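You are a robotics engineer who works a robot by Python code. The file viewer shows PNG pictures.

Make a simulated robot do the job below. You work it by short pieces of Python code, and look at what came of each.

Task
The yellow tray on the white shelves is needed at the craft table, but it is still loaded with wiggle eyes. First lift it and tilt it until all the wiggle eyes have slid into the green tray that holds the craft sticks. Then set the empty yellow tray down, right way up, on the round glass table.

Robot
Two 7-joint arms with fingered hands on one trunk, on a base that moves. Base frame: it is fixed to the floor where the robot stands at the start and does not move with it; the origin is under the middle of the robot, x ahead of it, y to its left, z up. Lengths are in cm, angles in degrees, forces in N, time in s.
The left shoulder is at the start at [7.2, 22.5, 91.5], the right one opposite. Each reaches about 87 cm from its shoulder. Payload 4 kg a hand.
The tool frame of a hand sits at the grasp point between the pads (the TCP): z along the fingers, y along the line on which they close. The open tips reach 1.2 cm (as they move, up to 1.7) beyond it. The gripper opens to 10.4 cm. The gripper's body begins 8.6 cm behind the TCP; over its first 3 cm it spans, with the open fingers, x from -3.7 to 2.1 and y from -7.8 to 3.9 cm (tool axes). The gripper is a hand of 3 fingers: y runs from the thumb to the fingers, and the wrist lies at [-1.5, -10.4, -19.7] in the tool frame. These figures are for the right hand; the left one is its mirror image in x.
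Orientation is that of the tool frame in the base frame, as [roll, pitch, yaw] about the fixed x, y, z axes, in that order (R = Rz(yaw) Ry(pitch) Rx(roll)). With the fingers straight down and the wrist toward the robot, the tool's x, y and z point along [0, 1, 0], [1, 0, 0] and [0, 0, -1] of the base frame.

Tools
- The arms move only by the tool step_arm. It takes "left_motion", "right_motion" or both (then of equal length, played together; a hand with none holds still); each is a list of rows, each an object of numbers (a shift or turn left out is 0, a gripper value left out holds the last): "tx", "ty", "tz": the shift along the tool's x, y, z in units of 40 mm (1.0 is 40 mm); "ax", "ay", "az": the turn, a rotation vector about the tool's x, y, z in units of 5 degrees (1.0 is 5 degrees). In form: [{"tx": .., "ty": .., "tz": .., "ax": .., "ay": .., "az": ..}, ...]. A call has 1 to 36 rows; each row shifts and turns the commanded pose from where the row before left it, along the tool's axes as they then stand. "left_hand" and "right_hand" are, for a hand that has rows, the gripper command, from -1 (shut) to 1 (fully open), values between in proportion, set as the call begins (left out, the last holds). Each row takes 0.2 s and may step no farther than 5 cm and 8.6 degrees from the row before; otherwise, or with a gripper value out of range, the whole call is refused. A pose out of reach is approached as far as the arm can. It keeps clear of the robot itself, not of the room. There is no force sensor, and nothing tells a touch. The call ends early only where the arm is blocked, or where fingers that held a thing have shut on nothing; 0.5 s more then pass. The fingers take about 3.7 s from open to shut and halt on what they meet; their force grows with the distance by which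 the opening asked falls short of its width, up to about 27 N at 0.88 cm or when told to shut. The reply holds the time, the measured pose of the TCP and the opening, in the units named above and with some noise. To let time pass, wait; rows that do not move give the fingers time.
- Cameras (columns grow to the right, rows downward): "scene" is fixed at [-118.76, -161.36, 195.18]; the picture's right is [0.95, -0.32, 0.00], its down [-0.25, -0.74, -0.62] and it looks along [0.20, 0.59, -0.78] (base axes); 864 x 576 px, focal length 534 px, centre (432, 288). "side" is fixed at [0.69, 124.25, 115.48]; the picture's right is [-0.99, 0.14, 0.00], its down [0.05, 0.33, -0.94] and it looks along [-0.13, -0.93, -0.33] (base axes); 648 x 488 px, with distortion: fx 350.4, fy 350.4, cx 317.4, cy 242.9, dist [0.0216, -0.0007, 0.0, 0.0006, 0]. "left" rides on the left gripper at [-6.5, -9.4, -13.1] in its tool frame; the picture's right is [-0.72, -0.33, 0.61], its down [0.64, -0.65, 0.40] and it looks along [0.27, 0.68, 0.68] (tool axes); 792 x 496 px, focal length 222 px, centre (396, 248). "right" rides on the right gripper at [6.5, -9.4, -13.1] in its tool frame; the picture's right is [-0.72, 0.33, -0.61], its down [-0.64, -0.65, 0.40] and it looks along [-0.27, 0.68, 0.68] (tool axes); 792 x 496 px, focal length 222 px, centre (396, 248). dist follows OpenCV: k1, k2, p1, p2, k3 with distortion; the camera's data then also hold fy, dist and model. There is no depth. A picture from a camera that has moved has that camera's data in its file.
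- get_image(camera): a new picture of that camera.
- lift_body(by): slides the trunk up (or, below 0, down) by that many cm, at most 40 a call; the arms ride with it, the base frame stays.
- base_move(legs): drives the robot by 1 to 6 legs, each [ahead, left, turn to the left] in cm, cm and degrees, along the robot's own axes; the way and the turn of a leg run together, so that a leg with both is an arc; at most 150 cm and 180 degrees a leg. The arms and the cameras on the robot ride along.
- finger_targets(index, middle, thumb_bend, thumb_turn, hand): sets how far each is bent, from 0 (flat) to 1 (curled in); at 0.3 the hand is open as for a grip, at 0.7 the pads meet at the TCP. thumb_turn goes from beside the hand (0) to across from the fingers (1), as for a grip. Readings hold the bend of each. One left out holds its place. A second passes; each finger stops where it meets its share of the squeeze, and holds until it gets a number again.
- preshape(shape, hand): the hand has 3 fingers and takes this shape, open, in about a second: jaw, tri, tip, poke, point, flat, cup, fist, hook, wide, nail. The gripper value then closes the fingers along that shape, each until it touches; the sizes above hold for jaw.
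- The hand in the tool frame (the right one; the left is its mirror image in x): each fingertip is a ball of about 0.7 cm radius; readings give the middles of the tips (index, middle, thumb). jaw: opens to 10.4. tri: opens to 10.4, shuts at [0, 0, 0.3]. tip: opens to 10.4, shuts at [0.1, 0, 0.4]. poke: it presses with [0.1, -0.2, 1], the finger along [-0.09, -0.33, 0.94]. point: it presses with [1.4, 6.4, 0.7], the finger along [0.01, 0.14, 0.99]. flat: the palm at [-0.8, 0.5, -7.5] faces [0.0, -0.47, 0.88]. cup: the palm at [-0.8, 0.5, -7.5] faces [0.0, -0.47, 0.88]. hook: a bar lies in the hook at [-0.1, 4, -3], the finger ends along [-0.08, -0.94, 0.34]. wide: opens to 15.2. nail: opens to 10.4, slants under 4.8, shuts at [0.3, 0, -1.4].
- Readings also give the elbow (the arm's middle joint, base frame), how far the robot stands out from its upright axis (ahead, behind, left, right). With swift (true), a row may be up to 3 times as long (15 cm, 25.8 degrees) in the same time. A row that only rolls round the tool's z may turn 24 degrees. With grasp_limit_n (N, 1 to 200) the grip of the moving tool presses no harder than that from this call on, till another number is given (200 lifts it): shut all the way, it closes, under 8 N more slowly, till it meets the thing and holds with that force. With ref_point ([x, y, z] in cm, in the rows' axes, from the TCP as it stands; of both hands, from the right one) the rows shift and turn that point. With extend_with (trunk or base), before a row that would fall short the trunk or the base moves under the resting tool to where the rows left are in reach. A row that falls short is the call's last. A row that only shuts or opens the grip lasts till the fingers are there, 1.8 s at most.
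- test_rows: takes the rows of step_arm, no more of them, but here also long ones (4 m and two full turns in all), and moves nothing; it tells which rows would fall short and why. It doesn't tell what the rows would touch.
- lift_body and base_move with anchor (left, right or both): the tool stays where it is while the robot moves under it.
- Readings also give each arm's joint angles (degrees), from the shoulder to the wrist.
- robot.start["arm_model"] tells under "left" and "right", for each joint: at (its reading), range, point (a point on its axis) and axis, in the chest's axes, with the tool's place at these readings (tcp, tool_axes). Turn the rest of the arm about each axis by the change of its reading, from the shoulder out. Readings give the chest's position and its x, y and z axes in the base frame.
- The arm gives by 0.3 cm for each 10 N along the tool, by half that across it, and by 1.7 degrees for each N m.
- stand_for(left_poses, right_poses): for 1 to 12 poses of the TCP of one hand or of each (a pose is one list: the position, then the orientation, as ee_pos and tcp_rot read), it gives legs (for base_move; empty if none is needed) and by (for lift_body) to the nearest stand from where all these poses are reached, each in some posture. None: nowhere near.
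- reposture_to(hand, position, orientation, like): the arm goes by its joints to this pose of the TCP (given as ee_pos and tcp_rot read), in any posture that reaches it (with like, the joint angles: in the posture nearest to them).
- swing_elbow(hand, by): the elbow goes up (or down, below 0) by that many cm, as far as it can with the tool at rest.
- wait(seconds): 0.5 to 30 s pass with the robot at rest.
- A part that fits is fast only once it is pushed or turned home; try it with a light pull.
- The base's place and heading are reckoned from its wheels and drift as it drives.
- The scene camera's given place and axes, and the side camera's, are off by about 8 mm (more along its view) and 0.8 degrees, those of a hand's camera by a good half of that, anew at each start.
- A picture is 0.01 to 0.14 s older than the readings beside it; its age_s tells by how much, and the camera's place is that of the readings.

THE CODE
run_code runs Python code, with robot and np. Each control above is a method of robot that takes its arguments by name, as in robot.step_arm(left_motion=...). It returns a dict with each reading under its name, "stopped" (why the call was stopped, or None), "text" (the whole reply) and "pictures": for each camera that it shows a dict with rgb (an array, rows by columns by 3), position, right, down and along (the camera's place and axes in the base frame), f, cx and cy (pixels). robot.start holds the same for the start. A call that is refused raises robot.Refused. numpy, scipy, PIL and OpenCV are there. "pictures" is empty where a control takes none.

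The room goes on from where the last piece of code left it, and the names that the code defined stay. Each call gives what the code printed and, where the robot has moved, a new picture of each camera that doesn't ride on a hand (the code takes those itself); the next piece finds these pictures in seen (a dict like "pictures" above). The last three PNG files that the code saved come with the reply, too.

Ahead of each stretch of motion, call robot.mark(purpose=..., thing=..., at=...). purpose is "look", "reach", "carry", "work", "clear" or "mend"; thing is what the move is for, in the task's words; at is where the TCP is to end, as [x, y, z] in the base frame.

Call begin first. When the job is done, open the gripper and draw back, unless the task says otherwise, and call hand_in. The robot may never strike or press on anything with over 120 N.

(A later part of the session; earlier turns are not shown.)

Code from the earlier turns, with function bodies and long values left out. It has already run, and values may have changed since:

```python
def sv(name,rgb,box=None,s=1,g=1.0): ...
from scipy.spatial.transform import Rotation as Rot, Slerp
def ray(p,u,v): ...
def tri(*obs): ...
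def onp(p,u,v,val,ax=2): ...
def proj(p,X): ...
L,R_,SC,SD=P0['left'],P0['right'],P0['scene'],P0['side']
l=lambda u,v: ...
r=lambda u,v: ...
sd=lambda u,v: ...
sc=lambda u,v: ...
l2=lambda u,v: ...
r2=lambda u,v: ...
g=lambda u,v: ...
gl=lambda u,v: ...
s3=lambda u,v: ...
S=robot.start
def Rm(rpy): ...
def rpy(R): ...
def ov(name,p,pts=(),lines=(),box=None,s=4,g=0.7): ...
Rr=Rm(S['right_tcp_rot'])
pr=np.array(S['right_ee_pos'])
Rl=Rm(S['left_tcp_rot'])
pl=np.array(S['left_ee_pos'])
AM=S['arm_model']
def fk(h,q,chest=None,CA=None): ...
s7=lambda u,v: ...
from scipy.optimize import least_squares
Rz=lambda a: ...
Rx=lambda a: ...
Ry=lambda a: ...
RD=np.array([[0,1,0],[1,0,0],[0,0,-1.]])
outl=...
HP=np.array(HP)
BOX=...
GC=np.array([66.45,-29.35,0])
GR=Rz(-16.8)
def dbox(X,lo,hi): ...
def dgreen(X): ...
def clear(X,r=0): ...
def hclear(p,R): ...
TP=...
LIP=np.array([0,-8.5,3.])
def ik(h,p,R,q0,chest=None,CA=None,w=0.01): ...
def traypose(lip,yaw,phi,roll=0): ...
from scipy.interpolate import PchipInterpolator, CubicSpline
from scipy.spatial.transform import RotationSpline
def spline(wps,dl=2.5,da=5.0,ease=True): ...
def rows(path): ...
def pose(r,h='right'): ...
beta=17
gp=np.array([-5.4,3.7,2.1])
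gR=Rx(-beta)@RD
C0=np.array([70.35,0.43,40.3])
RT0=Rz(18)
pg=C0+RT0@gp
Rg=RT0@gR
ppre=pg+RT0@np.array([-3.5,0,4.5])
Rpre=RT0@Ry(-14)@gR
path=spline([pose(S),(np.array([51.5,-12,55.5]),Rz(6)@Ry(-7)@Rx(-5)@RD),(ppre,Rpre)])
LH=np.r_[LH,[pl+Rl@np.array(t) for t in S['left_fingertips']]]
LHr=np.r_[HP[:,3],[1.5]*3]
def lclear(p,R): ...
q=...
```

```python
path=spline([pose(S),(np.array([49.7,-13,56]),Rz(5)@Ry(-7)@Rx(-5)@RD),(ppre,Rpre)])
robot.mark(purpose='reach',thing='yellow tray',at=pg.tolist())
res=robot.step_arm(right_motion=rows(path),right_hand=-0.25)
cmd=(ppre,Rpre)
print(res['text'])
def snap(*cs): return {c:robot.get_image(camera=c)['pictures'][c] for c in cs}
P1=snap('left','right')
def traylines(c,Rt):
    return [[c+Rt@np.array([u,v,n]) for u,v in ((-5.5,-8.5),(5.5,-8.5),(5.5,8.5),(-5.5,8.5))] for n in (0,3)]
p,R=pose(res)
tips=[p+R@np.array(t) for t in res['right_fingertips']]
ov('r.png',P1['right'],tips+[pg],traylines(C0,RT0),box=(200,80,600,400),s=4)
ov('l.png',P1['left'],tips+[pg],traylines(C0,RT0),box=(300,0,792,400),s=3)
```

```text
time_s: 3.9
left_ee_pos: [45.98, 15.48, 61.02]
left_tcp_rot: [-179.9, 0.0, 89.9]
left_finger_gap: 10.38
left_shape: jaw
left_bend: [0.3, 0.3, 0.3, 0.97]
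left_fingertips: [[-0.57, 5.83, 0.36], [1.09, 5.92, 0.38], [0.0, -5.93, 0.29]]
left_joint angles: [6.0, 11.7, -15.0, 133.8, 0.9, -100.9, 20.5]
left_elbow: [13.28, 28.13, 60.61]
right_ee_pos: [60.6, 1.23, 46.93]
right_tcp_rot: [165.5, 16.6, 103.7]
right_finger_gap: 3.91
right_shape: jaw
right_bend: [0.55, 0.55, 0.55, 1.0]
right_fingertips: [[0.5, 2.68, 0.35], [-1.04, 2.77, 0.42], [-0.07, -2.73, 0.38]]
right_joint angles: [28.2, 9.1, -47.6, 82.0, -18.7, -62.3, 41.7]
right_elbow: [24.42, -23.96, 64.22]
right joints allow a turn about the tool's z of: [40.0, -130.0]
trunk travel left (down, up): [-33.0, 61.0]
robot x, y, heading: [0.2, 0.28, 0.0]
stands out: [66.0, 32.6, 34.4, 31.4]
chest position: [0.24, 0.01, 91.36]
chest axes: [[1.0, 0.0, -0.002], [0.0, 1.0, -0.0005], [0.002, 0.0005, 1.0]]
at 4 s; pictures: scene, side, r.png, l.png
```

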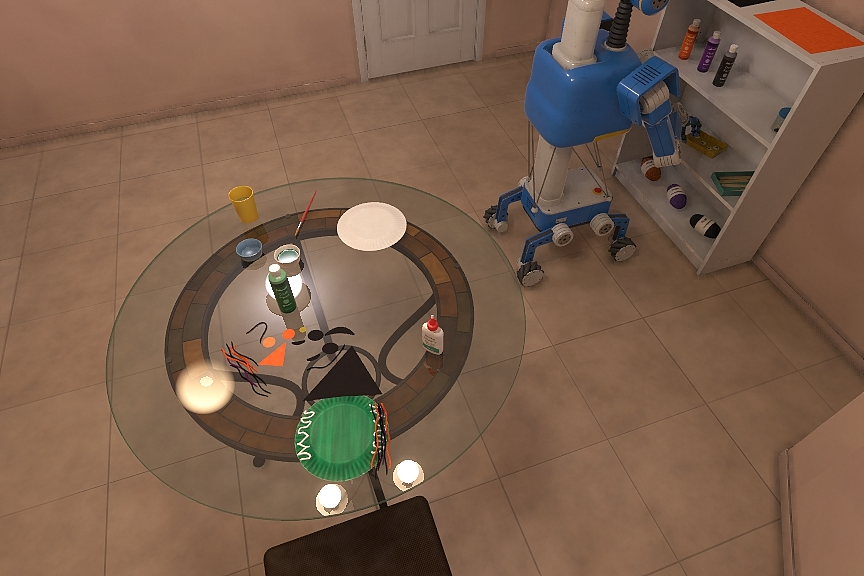

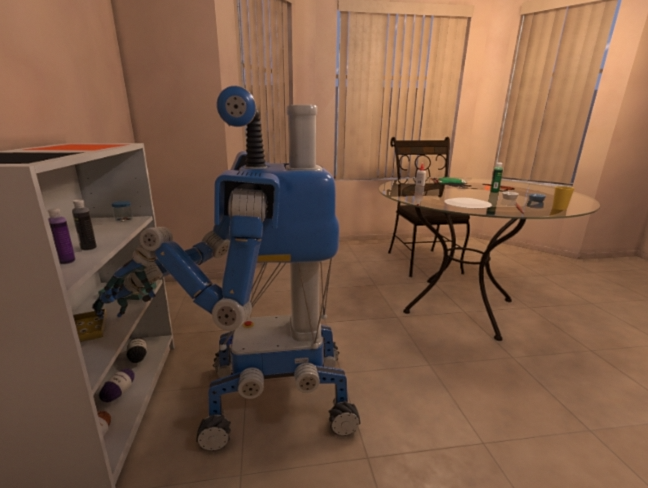

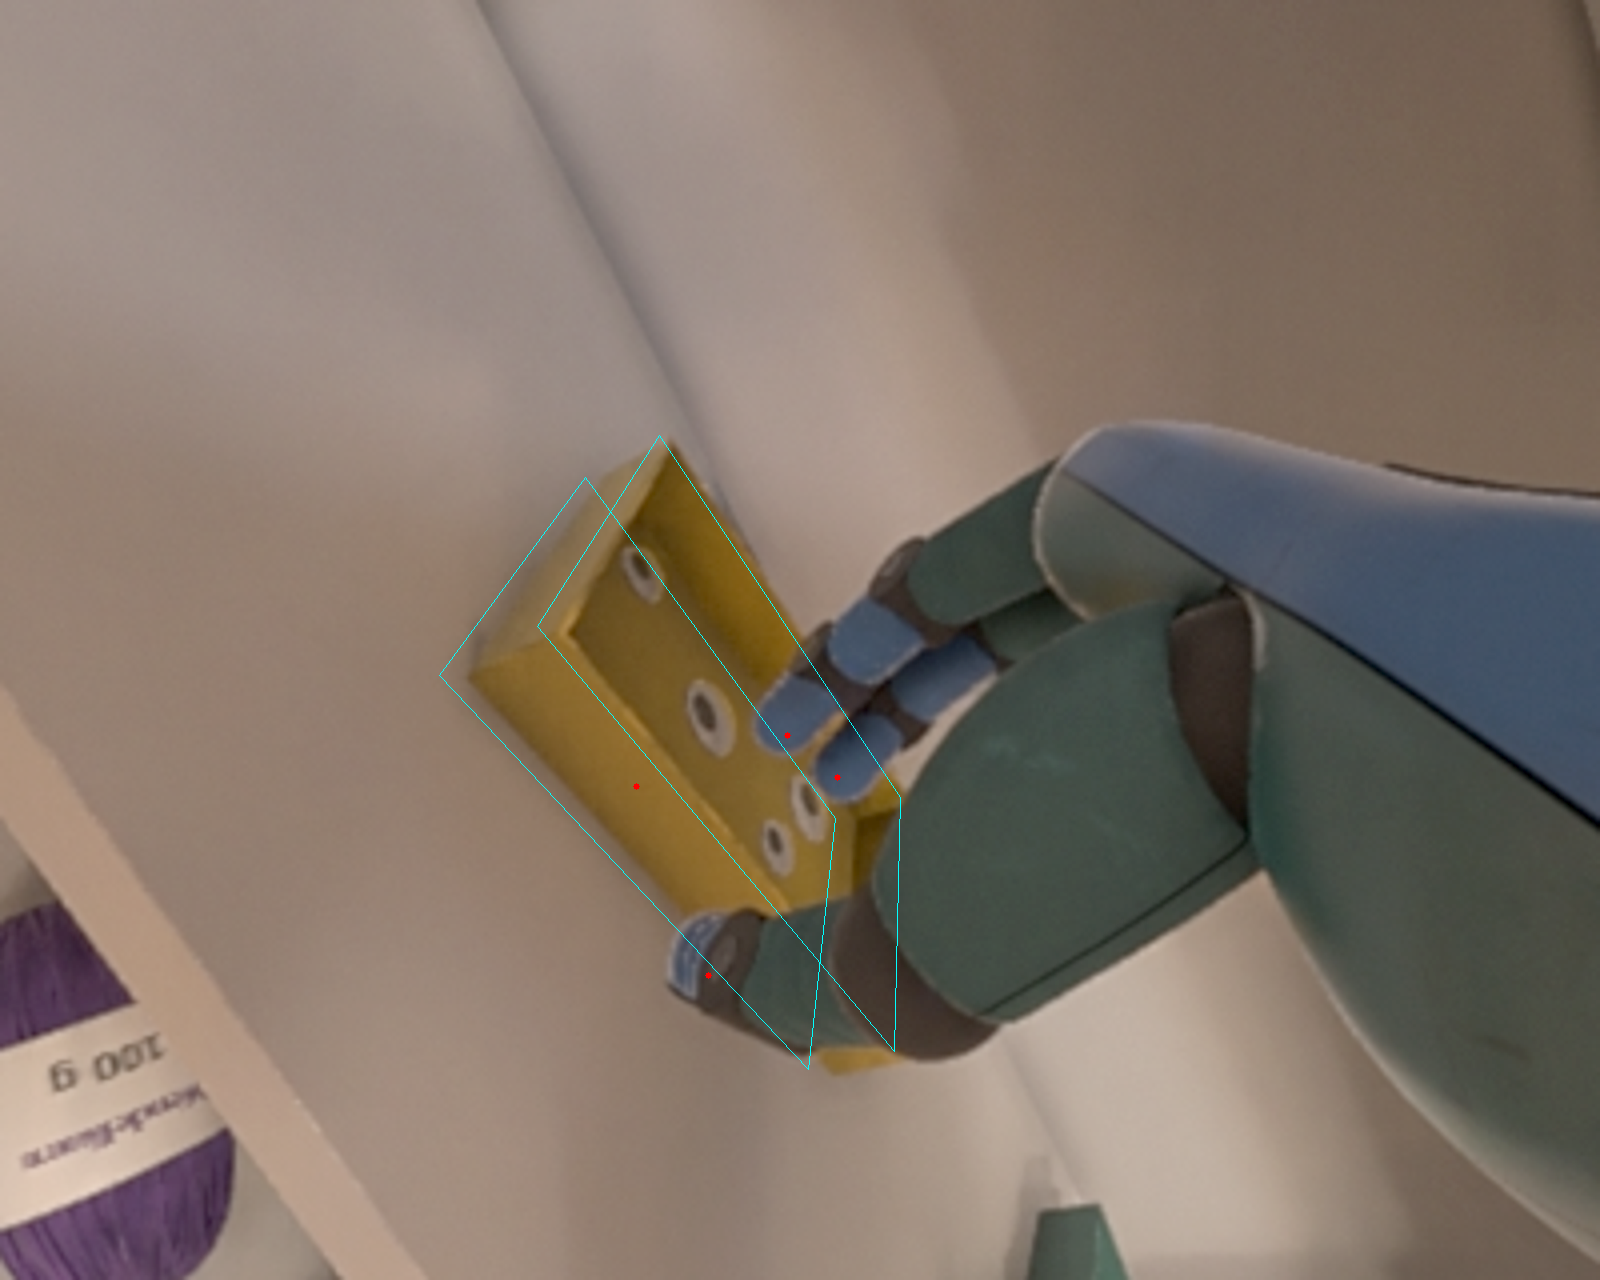

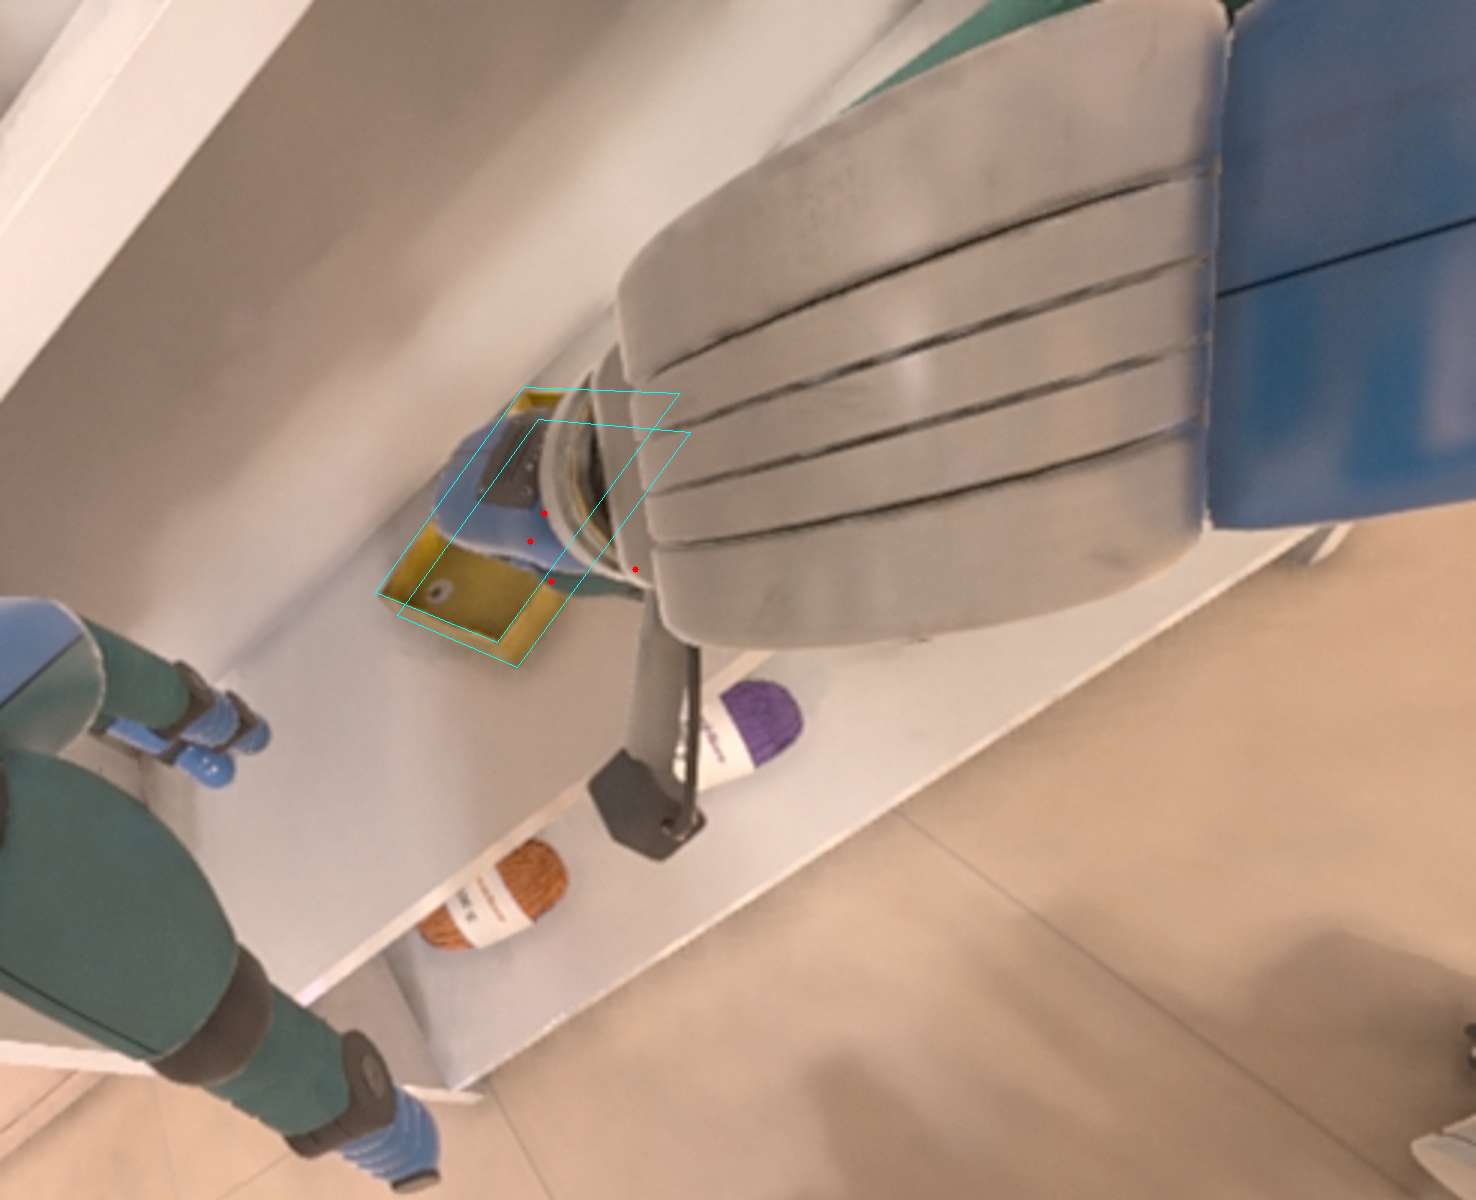

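```python
R1=P1['right']
r4=lambda u,v:(R1,200+u/4,80+v/4)
ob={'BLt':[l(133,672),r(385,98),r4(669,439)],'BRt':[l(522,122),r(1095,540)],'FRt':[l(940,143),r(985,840)],'FLt':[l(455,797),r(108,385),r4(559,633)],
'FLb':[l(500,865),r(92,485),r4(467,679)],'FRb':[l(962,228),r(940,905),r4(832,1077)],
'e1':[l(293,659),r(447,312),r4(643,574)],'e2':[l(461,530),r(625,490),r4(711,718)],'e3':[l(555,320),r(900,590),r4(810,808)],'e4':[l(626,387),r(800,644),r4(778,848)],
'gFLt':[gl(618,520),g(195,448)],'gFLb':[gl(597,634),g(142,486)],'gBLt':[gl(118,277),r4(1099,1204)],'gBLb':[gl(122,365),r4(1043,1208)]}
for k,v in ob.items():
    if len(v)==3: print(k,*tri(v[1],v[2]))
# tool frames of each picture
TF={id(L):('l',pl,Rl),id(R_):('r',pr,Rr),id(R1):('r',)+pose(res)}
def corr(pic,x,R):
    d=dict(pic);Q=R@Rot.from_rotvec(np.radians(x[3:6])).as_matrix()@R.T
    d['position']=np.array(pic['position'])+R@x[:3]
    for k in('right','down','along'): d[k]=Q@np.array(pic[k])
    return d
known=[(R_,330+385/5,170+335/5,pr+Rr@np.array(S['right_fingertips'][0])),(R_,330+448/5,170+393/5,pr+Rr@np.array(S['right_fingertips'][1])),(R_,330+137/5,170+995/5,pr+Rr@np.array(S['right_fingertips'][2])),
(L,300+758/9,180+590/9,pl+Rl@np.array(S['left_fingertips'][0])),(L,300+650/9,180+690/9,pl+Rl@np.array(S['left_fingertips'][1])),r4(783,725)+(tips[0],),r4(843,773)+(tips[1],)]
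names=list(ob)
def f(x):
    cx={'l':x[:6],'r':x[6:12]};X=dict(zip(names,x[12:].reshape(-1,3)));e=[]
    cp={i:corr(pc,cx[TF[i][0]],TF[i][2]) for i,pc in ((id(L),L),(id(R_),R_),(id(R1),R1))}
    for k in names:
        for pc,u,v in ob[k]: e+=list((proj(cp[id(pc)],X[k])[0]-[u,v])/0.8)
    for pc,u,v,Y in known: e+=list((proj(cp[id(pc)],Y)[0]-[u,v])/1.5)
    e+=list(x[:12]/0.3)
    zb=np.array([X[k][2] for k in('FLb','FRb','gFLb','gBLb')]);e+=list((zb-zb.mean())/0.1)
    zb=np.array([X[k][2] for k in('FLt','FRt','BLt','BRt')]);e+=list((zb-zb.mean())/0.1)
    return np.array(e)
x0=np.r_[np.zeros(12),np.array([tri(*ob[k])[0] for k in names]).ravel()]
s=least_squares(f,x0);print(s.x[:12],np.sqrt((s.fun**2).mean()))
XL,XR=s.x[:6],s.x[6:12]
PT=dict(zip(names,s.x[12:].reshape(-1,3)))
for k in names: print(k,PT[k])
sv('r.png',R1['rgb'],(300,175,440,360),8,0.7)
sv('s.png',seen['side']['rgb'],(60,220,190,360),9,0.6)
```

```text
BLt [72.52  9.89 43.71] [0.03 0.03]
FLt [62.27  6.49 43.86] [0. 0.]
FLb [62.07  6.47 41.3 ] [0. 0.]
FRb [67.28 -9.45 41.24] [0. 0.]
e1 [70.95  6.61 41.58] [0.02 0.02]
e2 [70.47  1.66 41.54] [0.07 0.07]
e3 [73.84 -3.53 41.55] [0.06 0.06]
e4 [70.39 -3.15 41.53] [0.07 0.07]
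[-0.31  0.12 -0.05 -0.04 -0.3  -0.01 -0.15  0.06  0.14 -0.07  0.21  0.09] 0.37311333964584753
BLt [72.47  9.74 43.79]
BRt [77.6  -6.15 43.85]
FRt [67.38 -9.51 43.85]
FLt [62.33  6.37 43.84]
FLb [62.22  6.4  41.2 ]
FRb [67.43 -9.56 41.16]
e1 [71.1   6.53 41.52]
e2 [70.63  1.59 41.47]
e3 [74.   -3.6  41.46]
e4 [70.54 -3.21 41.44]
gFLt [ 58.74 -20.36  43.83]
gFLb [ 58.64 -20.28  41.13]
gBLt [ 76.84 -25.81  43.56]
gBLb [ 76.72 -25.57  41.17]
at 4 s; pictures: r.png, s.png
```

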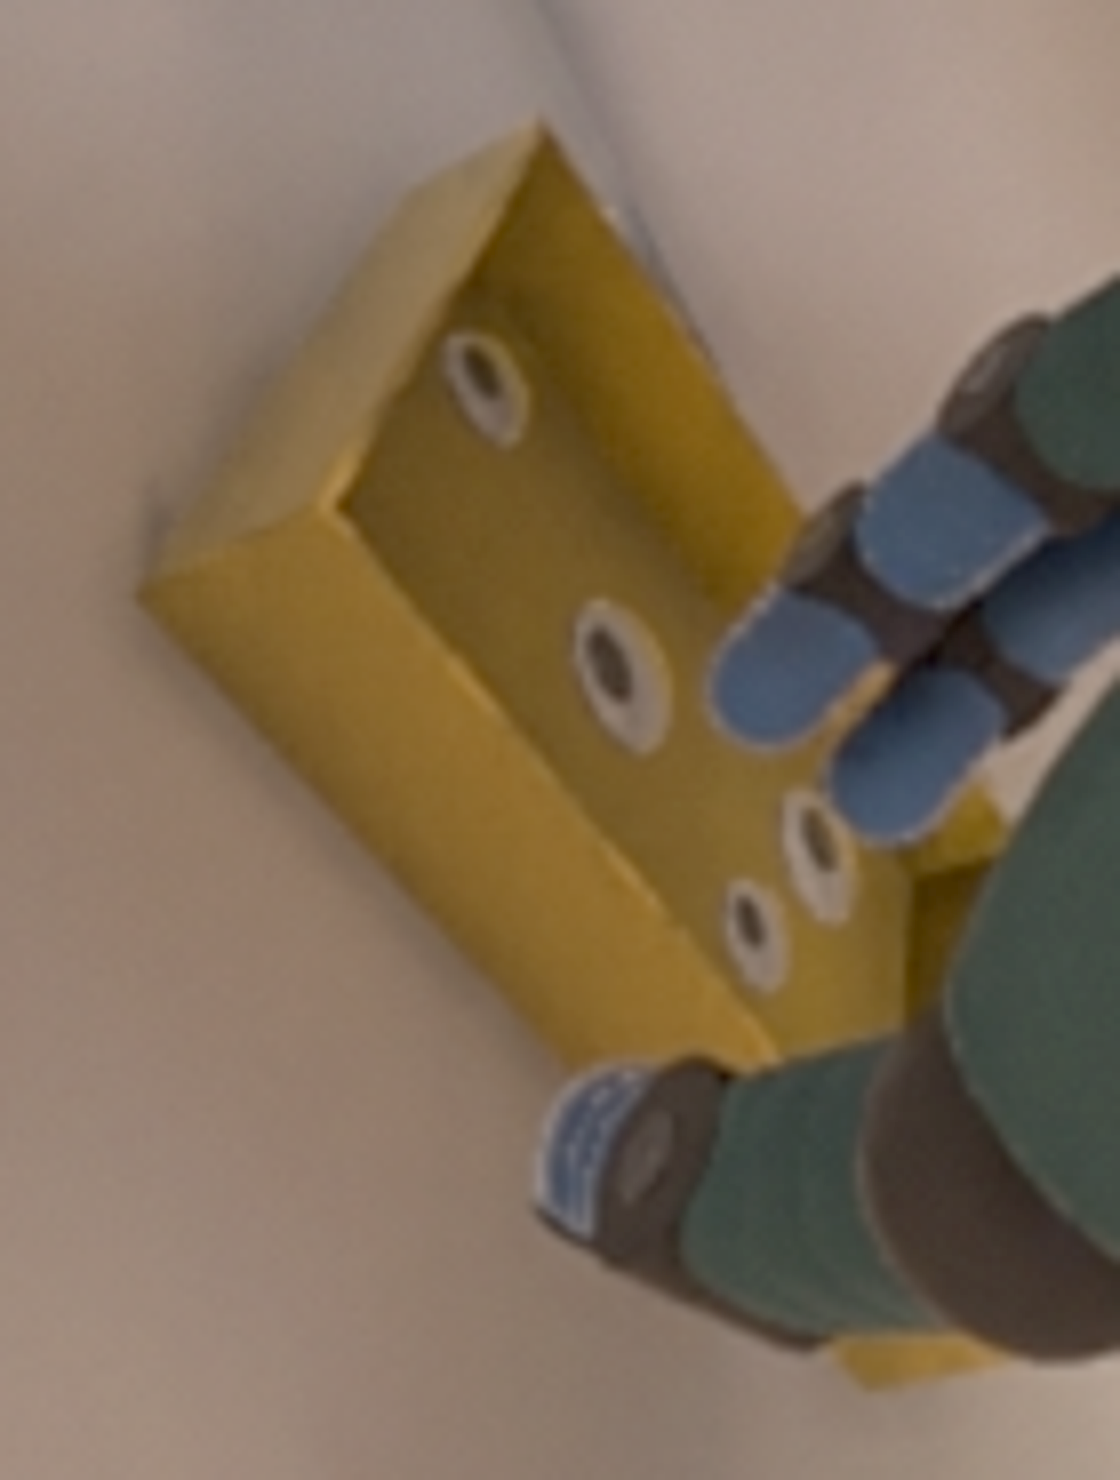

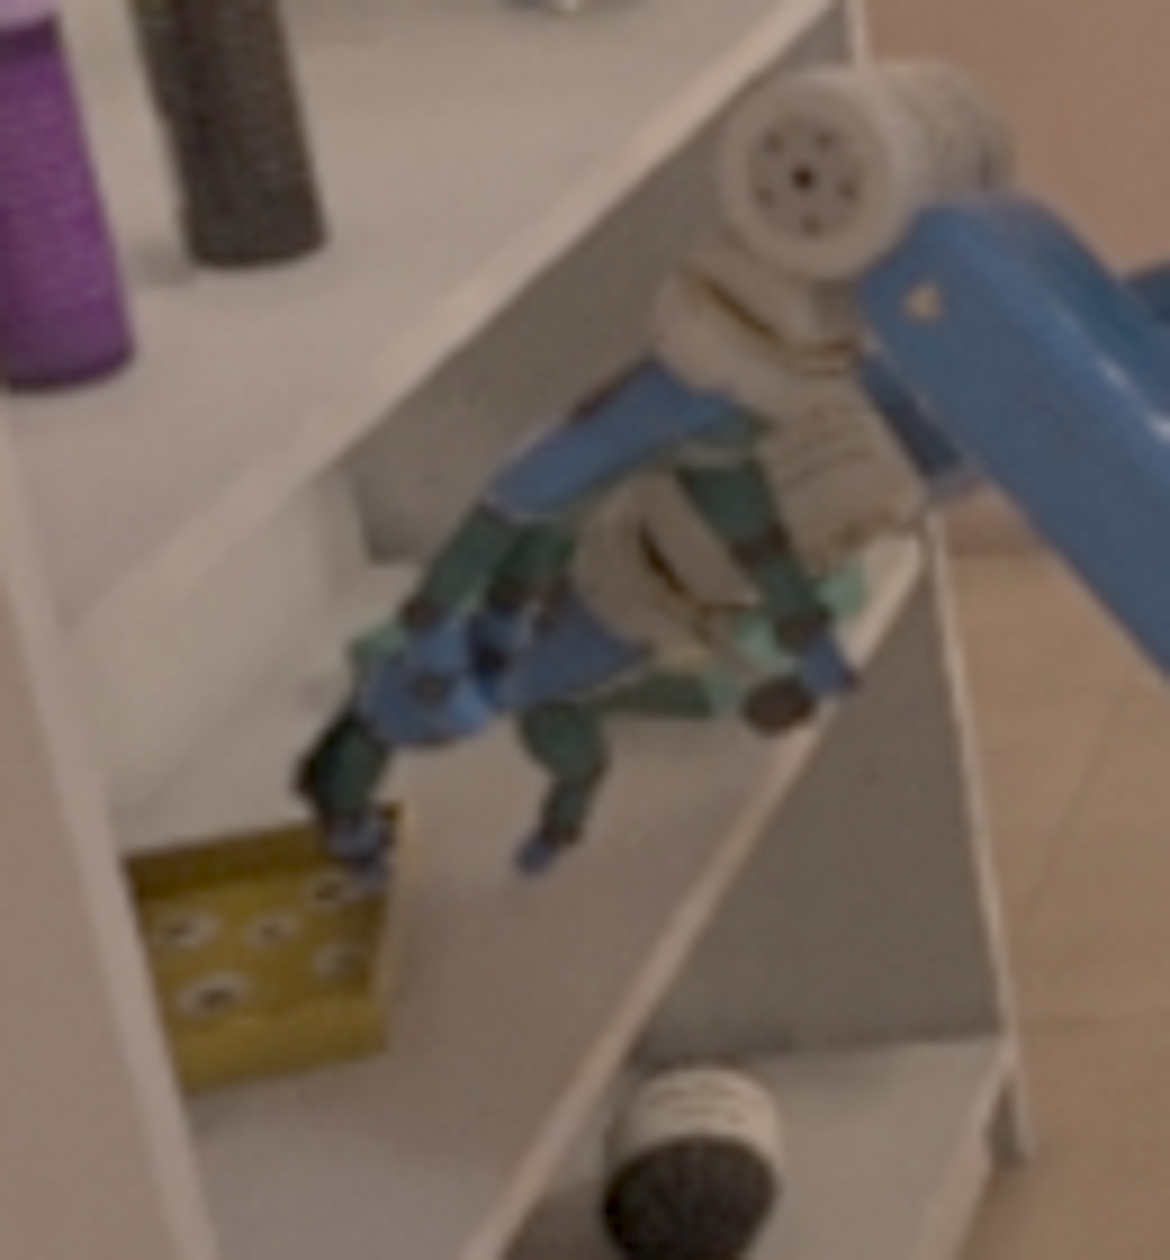

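```python
Lc=corr(L,XL,Rl);Rc=corr(R_,XR,Rr)
zs=41.15
print('front edge',onp(Lc,550+690/6,775/6,zs),onp(Rc,0,85,zs),onp(Rc,320,220+592/7,zs),onp(Rc,320+684/7,220+1058/7,zs))
print('back',onp(Rc,280,117.5,zs),onp(Lc,600,2.5,zs))
print('green right floor edge',onp(Lc,550+920/6,5/6,41.3),onp(Lc,550+1330/6,95/6,41.3))
print('upper',onp(Lc,805/2,0,54.2,0),onp(Rc,330,0,54.2,0),onp(Rc,965/2,365/2,54.2,0))
print('panel',onp(Rc,420,374,54.3,0),onp(Rc,1135/2,371,54.3,0),tri((Lc,755,162.5),(Rc,339,377.5)))
C0=np.array([69.95,0.11,zs]);RT0=Rz(18)
print('e5',RT0.T@(onp(Lc,410+628/8,115+540/8,41.47)-C0))
HU,HV,HN=5.35,8.35,2.7
LIP=np.array([0,-HV,HN])
TP=np.array([(u*HU,v*HV,n*HN) for u in np.linspace(-1,1,23) for v in np.linspace(-1,1,35) for n in np.linspace(0,1,7) if abs(u)==1 or abs(v)==1 or n==0])
def traylines(c,Rt):
    return [[c+Rt@np.array([u*HU,v*HV,n]) for u,v in ((-1,-1),(1,-1),(1,1),(-1,1))] for n in (0,HN)]
gp=np.array([-5.25,3.6,1.65]);pg=C0+RT0@gp;Rg=RT0@gR
path=spline([cmd,(pg+RT0@np.array([-0.7,0,2.0]),RT0@Ry(-5)@gR),(pg,Rg)],dl=1.0,da=2.5)
for p,R in path: print(p,hclear(p,R),[(RT0.T@(p+R@np.array(t)-C0)).round(1) for t in res['right_fingertips']])
robot.mark(purpose='reach',thing='yellow tray',at=pg.tolist())
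res=robot.step_arm(right_motion=rows(path),right_hand=-0.55)
cmd=(pg,Rg)
def show(r):
    print('t',r['time_s'],'stopped',r['stopped'])
    for k in r:
        if k.startswith('right') or k in('left_ee_pos','robot x, y, heading','chest position'): print(' ',k,r[k])
show(res);print(pg,rpy(Rg))
def rcam(r):
    return corr(robot.get_image(camera='right')['pictures']['right'],XR,pose(r)[1])
def lcam(r):
    return corr(robot.get_image(camera='left')['pictures']['left'],XL,pose(r,'left')[1])
R2=rcam(res);p,R=pose(res)
ov('r.png',R2,[p+R@np.array(t) for t in res['right_fingertips']],traylines(C0,RT0),box=(280,170,500,400),s=6)
ov('l.png',lcam(res),s=1.5)
```

```text
front edge [ 54.51 -17.68  41.15] [54.09 22.49 41.15] [ 54.49 -18.93  41.15] [ 54.78 -40.87  41.15]
back [81.29  9.55 41.15] [ 83.32 -37.78  41.15]
green right floor edge [ 66.46 -35.97  41.3 ] [ 57.8  -33.11  41.3 ]
upper [54.2   2.81 71.33] [54.2  -5.61 71.47] [ 54.2  -17.56  71.3 ]
panel [ 54.3  -40.97  41.84] [ 54.3  -41.36  65.16] (array([ 54.  , -40.3 ,  10.07]), array([0.24, 0.24]))
e5 [-3.18  0.45  0.32]
[60.74  1.2  46.9 ] {'upper': 6.1, 'mid': 4.9, 'panel': 37.5, 'back': 16.8, 'green': 19.3} [array([-5.7,  4.3,  5.9]), array([-5.7,  2.8,  6.3]), array([-11. ,   3.7,   4.8])]
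[61.02  1.25 46.78] {'upper': 5.7, 'mid': 4.8, 'panel': 37.5, 'back': 16.5, 'green': 19.3} [array([-5.4,  4.2,  5.8]), array([-5.4,  2.7,  6.2]), array([-10.7,   3.7,   4.7])]
[61.55  1.35 46.49] {'upper': 4.9, 'mid': 4.6, 'panel': 37.5, 'back': 15.8, 'green': 19.3} [array([-4.9,  4.1,  5.4]), array([-4.9,  2.7,  5.8]), array([-10.2,   3.6,   4.5])]
[62.25  1.48 45.96] {'upper': 4.0, 'mid': 4.1, 'panel': 37.7, 'back': 14.9, 'green': 19.3} [array([-4.2,  4.1,  4.8]), array([-4.1,  2.6,  5.2]), array([-9.5,  3.5,  4. ])]
[62.83  1.61 45.33] {'upper': 3.3, 'mid': 3.5, 'panel': 37.9, 'back': 14.1, 'green': 19.4} [array([-3.6,  4. ,  4. ]), array([-3.6,  2.5,  4.4]), array([-9. ,  3.4,  3.5])]
[63.27  1.72 44.64] {'upper': 3.0, 'mid': 2.9, 'panel': 38.1, 'back': 13.5, 'green': 19.4} [array([-3.2,  4. ,  3.2]), array([-3.1,  2.5,  3.6]), array([-8.6,  3.4,  2.9])]
[63.61  1.82 43.79] {'upper': 3.0, 'mid': 2.1, 'panel': 38.4, 'back': 13.0, 'green': 19.4} [array([-2.8,  4. ,  2.3]), array([-2.7,  2.5,  2.6]), array([-8.2,  3.4,  2.2])]
[63.78  1.88 43.14] {'upper': 3.1, 'mid': 1.5, 'panel': 38.5, 'back': 12.7, 'green': 19.5} [array([-2.6,  4. ,  1.5]), array([-2.5,  2.5,  1.9]), array([-8. ,  3.4,  1.6])]
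[63.84  1.91 42.8 ] {'upper': 3.3, 'mid': 1.2, 'panel': 38.6, 'back': 12.6, 'green': 19.5} [array([-2.6,  4. ,  1.2]), array([-2.5,  2.5,  1.6]), array([-8. ,  3.4,  1.3])]
t 5.9 stopped None
  left_ee_pos [46.02, 15.46, 61.07]
  right_ee_pos [63.72, 1.87, 42.87]
  right_tcp_rot [179.7, 17.2, 107.8]
  right_finger_gap 2.18
  right_shape jaw
  right_bend [0.61, 0.61, 0.62, 1.0]
  right_fingertips [[0.61, 1.9, 0.44], [-1.02, 1.84, 0.37], [0.01, -1.9, 0.31]]
  right_joint angles [39.4, 1.9, -44.1, 58.7, -5.3, -60.5, 33.2]
  right_elbow [29.11, -18.83, 67.64]
  right joints allow a turn about the tool's z of [40.0, -70.0]
  robot x, y, heading [0.2, 0.28, 0.0]
  chest position [0.25, 0.06, 91.28]
[63.84  1.91 42.8 ] [180.  17. 108.]
at 6 s; pictures: scene, side, r.png, l.png
```

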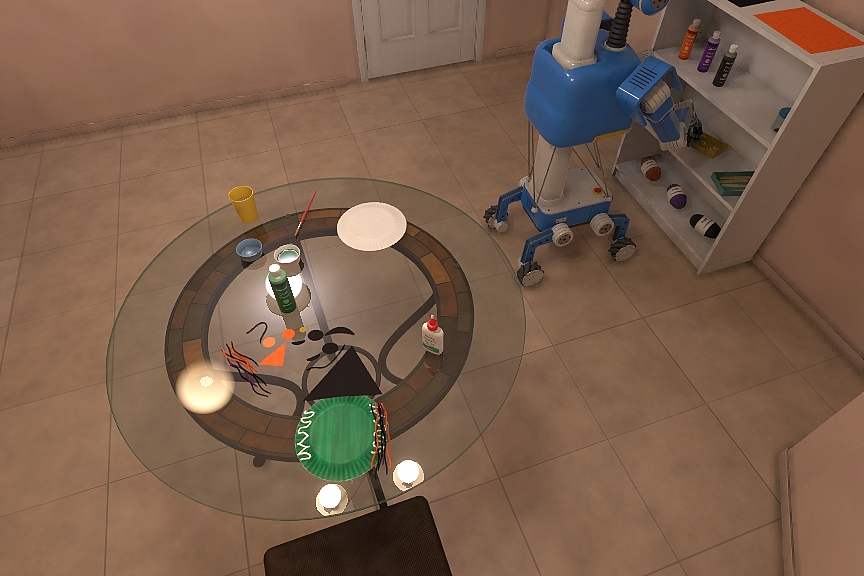

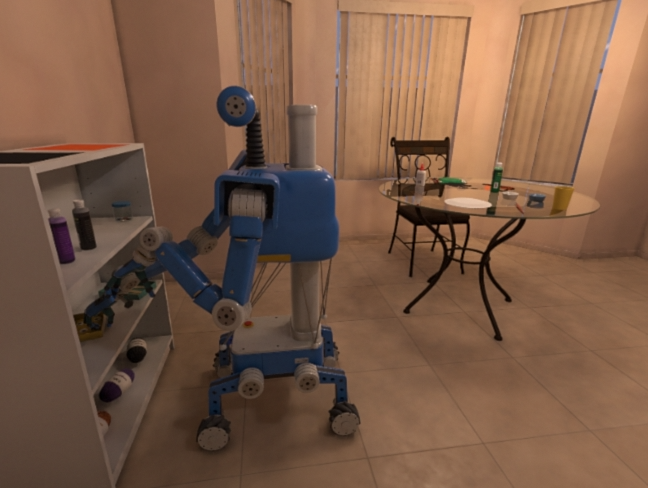

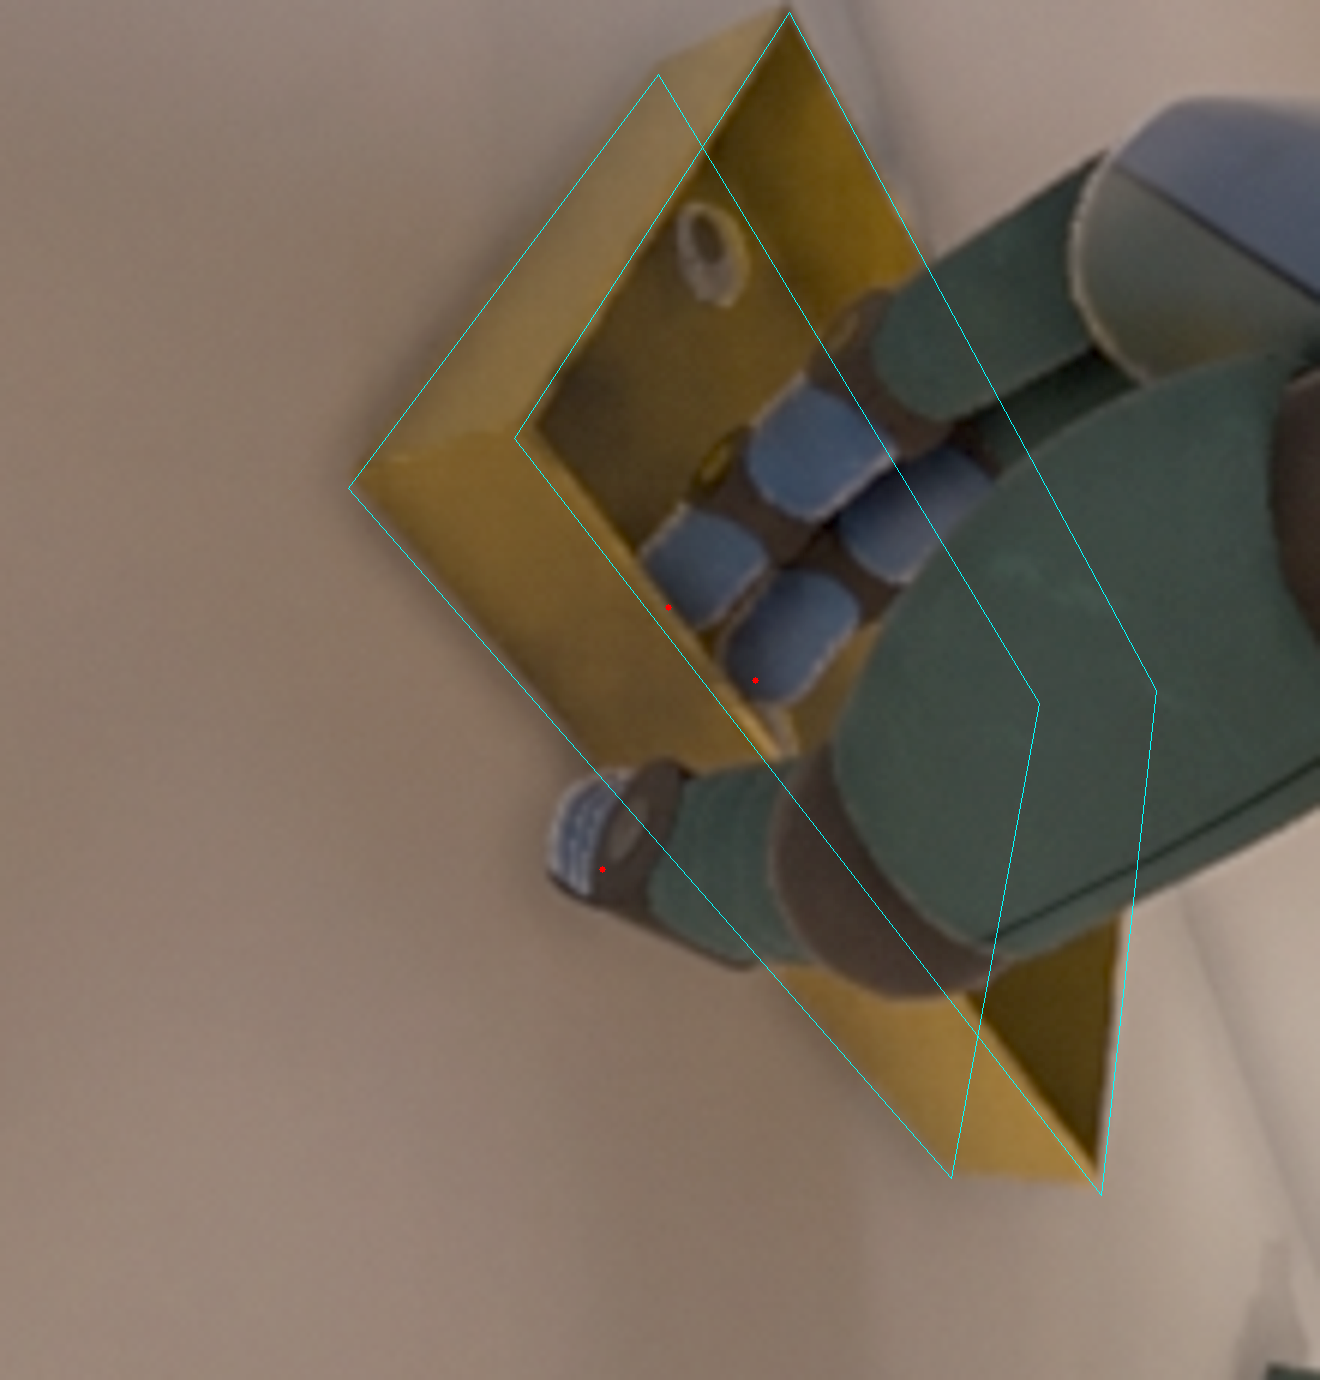

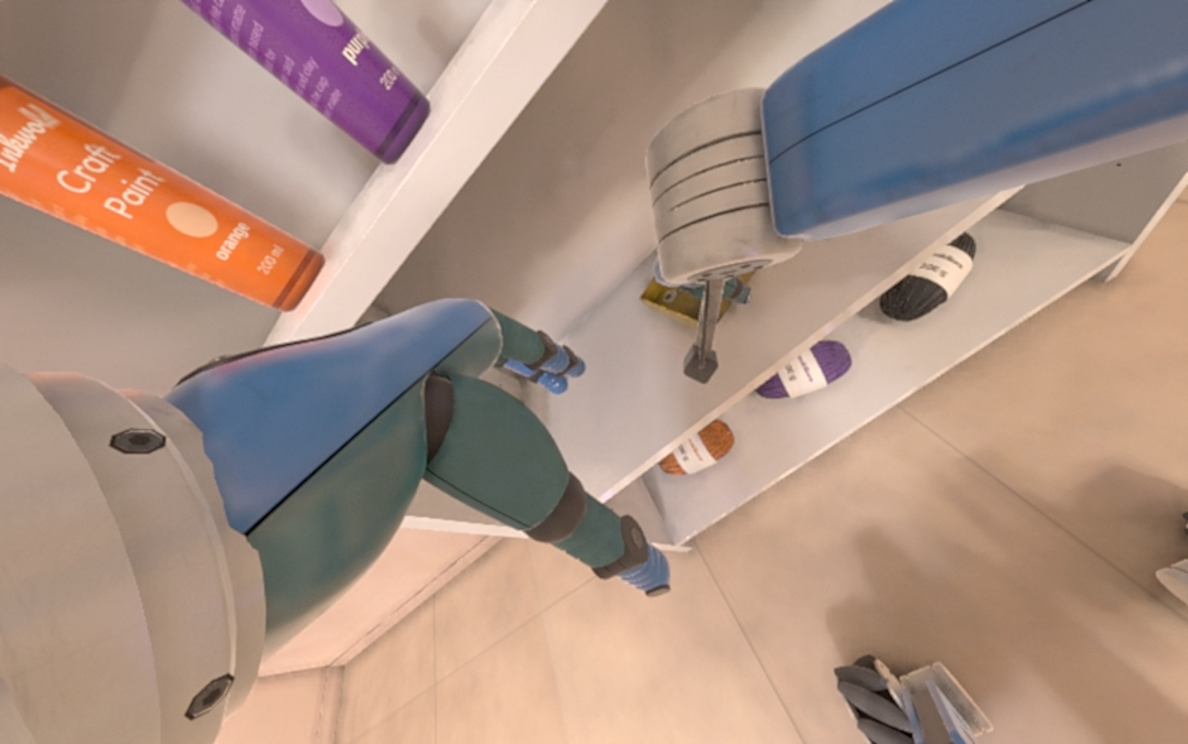

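```python
res=robot.step_arm(right_motion=[{'tx':0.0}],right_hand=-1)
show(res)
R3=rcam(res);p,R=pose(res)
ov('r.png',R3,[p+R@np.array(t) for t in res['right_fingertips']],traylines(C0,RT0),box=(280,150,500,400),s=6)
```

```text
t 7.3 stopped None
  left_ee_pos [46.02, 15.44, 61.06]
  right_ee_pos [63.7, 1.84, 42.85]
  right_tcp_rot [179.7, 17.2, 107.8]
  right_finger_gap 0.02
  right_shape jaw
  right_bend [0.71, 0.7, 0.71, 1.0]
  right_fingertips [[0.75, 0.51, 0.39], [-0.97, 0.6, 0.31], [0.05, -0.51, 0.13]]
  right_joint angles [39.4, 1.9, -44.1, 58.8, -5.3, -60.5, 33.2]
  right_elbow [29.11, -18.83, 67.64]
  right joints allow a turn about the tool's z of [40.0, -70.0]
  robot x, y, heading [0.2, 0.28, 0.0]
  chest position [0.25, 0.05, 91.28]
at 7 s; pictures: scene, side, r.png
```

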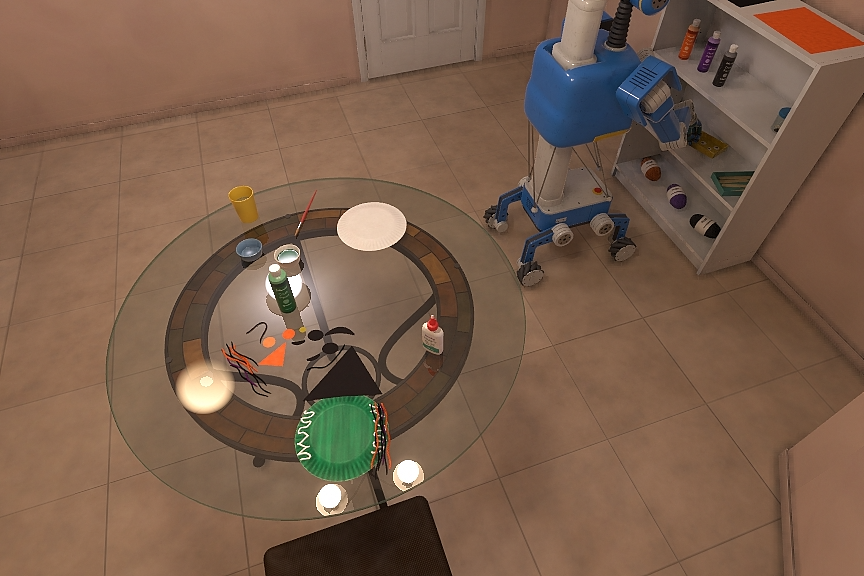

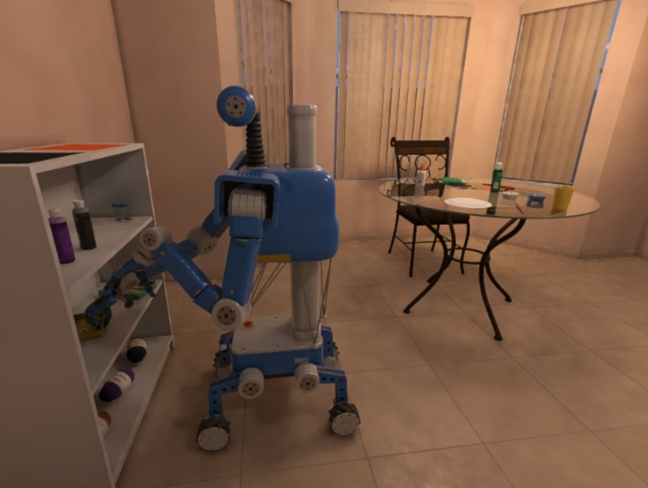

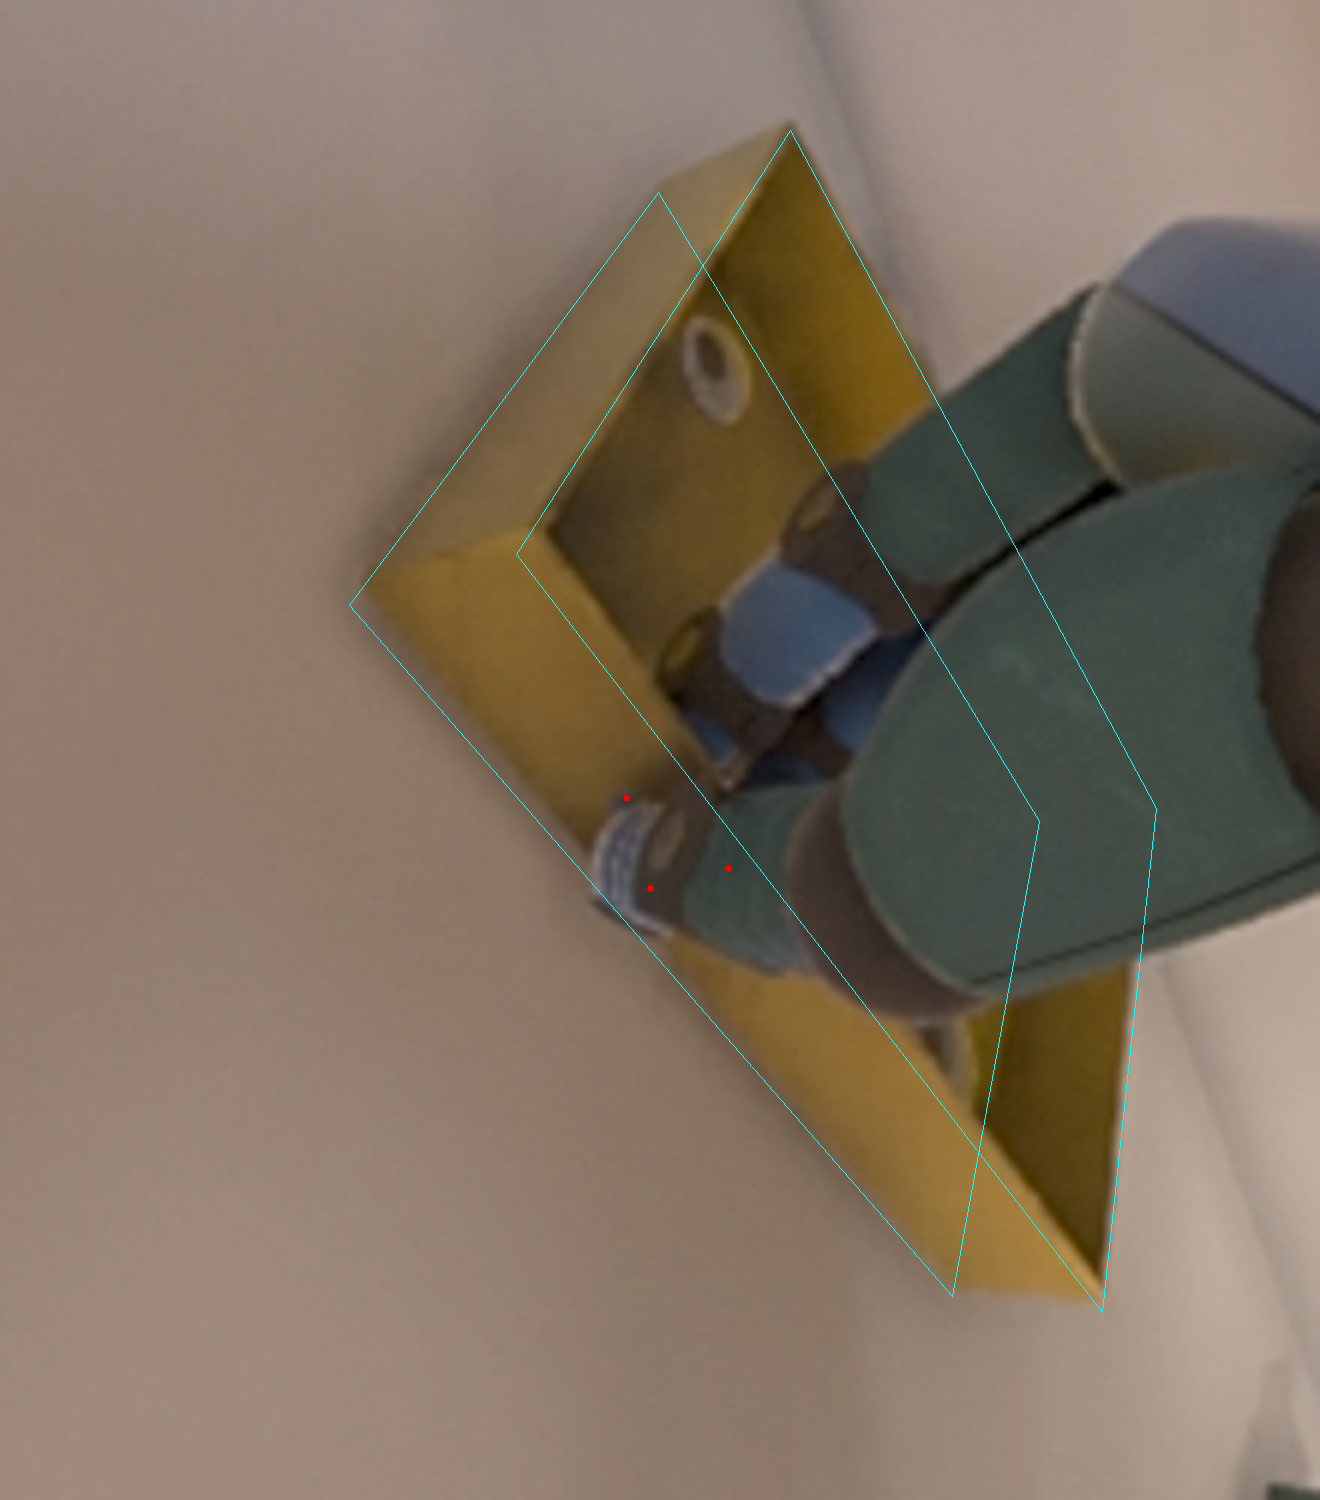

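```python
BOX={'upper':((54.2,-44,71.2),(84,38,73.2)),'mid':((54.2,-44,39.3),(84,38,41.15)),'panel':((54.1,-43.2,0),(84,-41.0,106)),'back':((81.3,-44,0),(85,38,106))}
GR=Rz(-16.7);GC=np.array([58.7,-20.33,0])+GR@np.array([9.45,-6.4,0]);print(GC)
def dgreen(X):
    Y=(X-GC)@GR
    return np.min([dbox(Y,lo,hi) for lo,hi in [((-9.45,6.1,41),(9.45,6.4,43.85)),((-9.45,-6.4,41),(9.45,-6.1,43.85)),((-9.45,-6.4,41),(-9.15,6.4,43.85)),((9.15,-6.4,41),(9.45,6.4,43.85)),((-9.45,-6.4,41),(9.45,6.4,41.6))]],0)
p1=pg+np.array([-3.0,-1.5,3.2]);Rl1=Rz(15)@Ry(-4)@gR
path=spline([cmd,(pg+[-0.4,-0.1,1.5],RT0@Ry(-3)@gR),(p1,Rl1)],dl=0.9,da=2)
for p,R in path: print(p,hclear(p,R),lclear(p,R))
robot.mark(purpose='carry',thing='yellow tray',at=[57,-14,52])
res=robot.step_arm(right_motion=rows(path));cmd=(p1,Rl1)
show(res)
R4=rcam(res);p,R=pose(res)
Rt=R@gR.T;c=p-Rt@gp
ov('r.png',R4,[],traylines(c,Rt),box=(280,150,500,400),s=6)
ov('l.png',lcam(res),[],traylines(c,Rt),box=(380,0,792,300),s=3)
sv('s.png',robot.get_image(camera='side')['pictures']['side']['rgb'],(60,220,190,360),9,0.6)
```

```text
[ 65.91 -29.18   0.  ]
[63.84  1.91 42.8 ] {'upper': 3.5, 'mid': 0.3, 'panel': 38.0, 'back': 11.9, 'green': 19.3} 4.7
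[63.81  1.91 43.1 ] {'upper': 3.3, 'mid': 0.6, 'panel': 38.0, 'back': 12.0, 'green': 19.3} 4.7
[63.68  1.88 43.68] {'upper': 3.1, 'mid': 1.2, 'panel': 37.8, 'back': 12.2, 'green': 19.3} 4.8
[63.41  1.8  44.37] {'upper': 2.9, 'mid': 1.8, 'panel': 37.7, 'back': 12.6, 'green': 19.3} 4.9
[63.    1.63 44.91] {'upper': 2.8, 'mid': 2.3, 'panel': 37.6, 'back': 13.0, 'green': 19.1} 4.9
[62.42  1.32 45.39] {'upper': 2.6, 'mid': 2.8, 'panel': 37.5, 'back': 13.6, 'green': 19.0} 4.8
[61.7   0.91 45.77] {'upper': 2.7, 'mid': 3.2, 'panel': 37.4, 'back': 14.3, 'green': 18.7} 5.0
[61.14  0.58 45.94] {'upper': 2.9, 'mid': 3.4, 'panel': 37.2, 'back': 14.9, 'green': 18.5} 5.1
[60.84  0.41 46.  ] {'upper': 3.1, 'mid': 3.4, 'panel': 37.1, 'back': 15.2, 'green': 18.3} 5.2
t 9.5 stopped None
  left_ee_pos [46.02, 15.43, 61.07]
  right_ee_pos [60.65, 0.49, 46.0]
  right_tcp_rot [175.7, 16.9, 103.8]
  right_finger_gap 0.02
  right_shape jaw
  right_bend [0.7, 0.7, 0.72, 1.0]
  right_fingertips [[0.55, 0.5, 0.47], [-0.86, 0.63, 0.42], [0.12, -0.47, 0.2]]
  right_joint angles [32.0, 6.6, -44.5, 76.9, -10.3, -68.9, 35.8]
  right_elbow [26.21, -22.05, 65.51]
  right joints allow a turn about the tool's z of [50.0, -100.0]
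  robot x, y, heading [0.2, 0.28, 0.0]
  chest position [0.24, 0.04, 91.28]
at 10 s; pictures: scene, side, r.png, l.png, s.png
```

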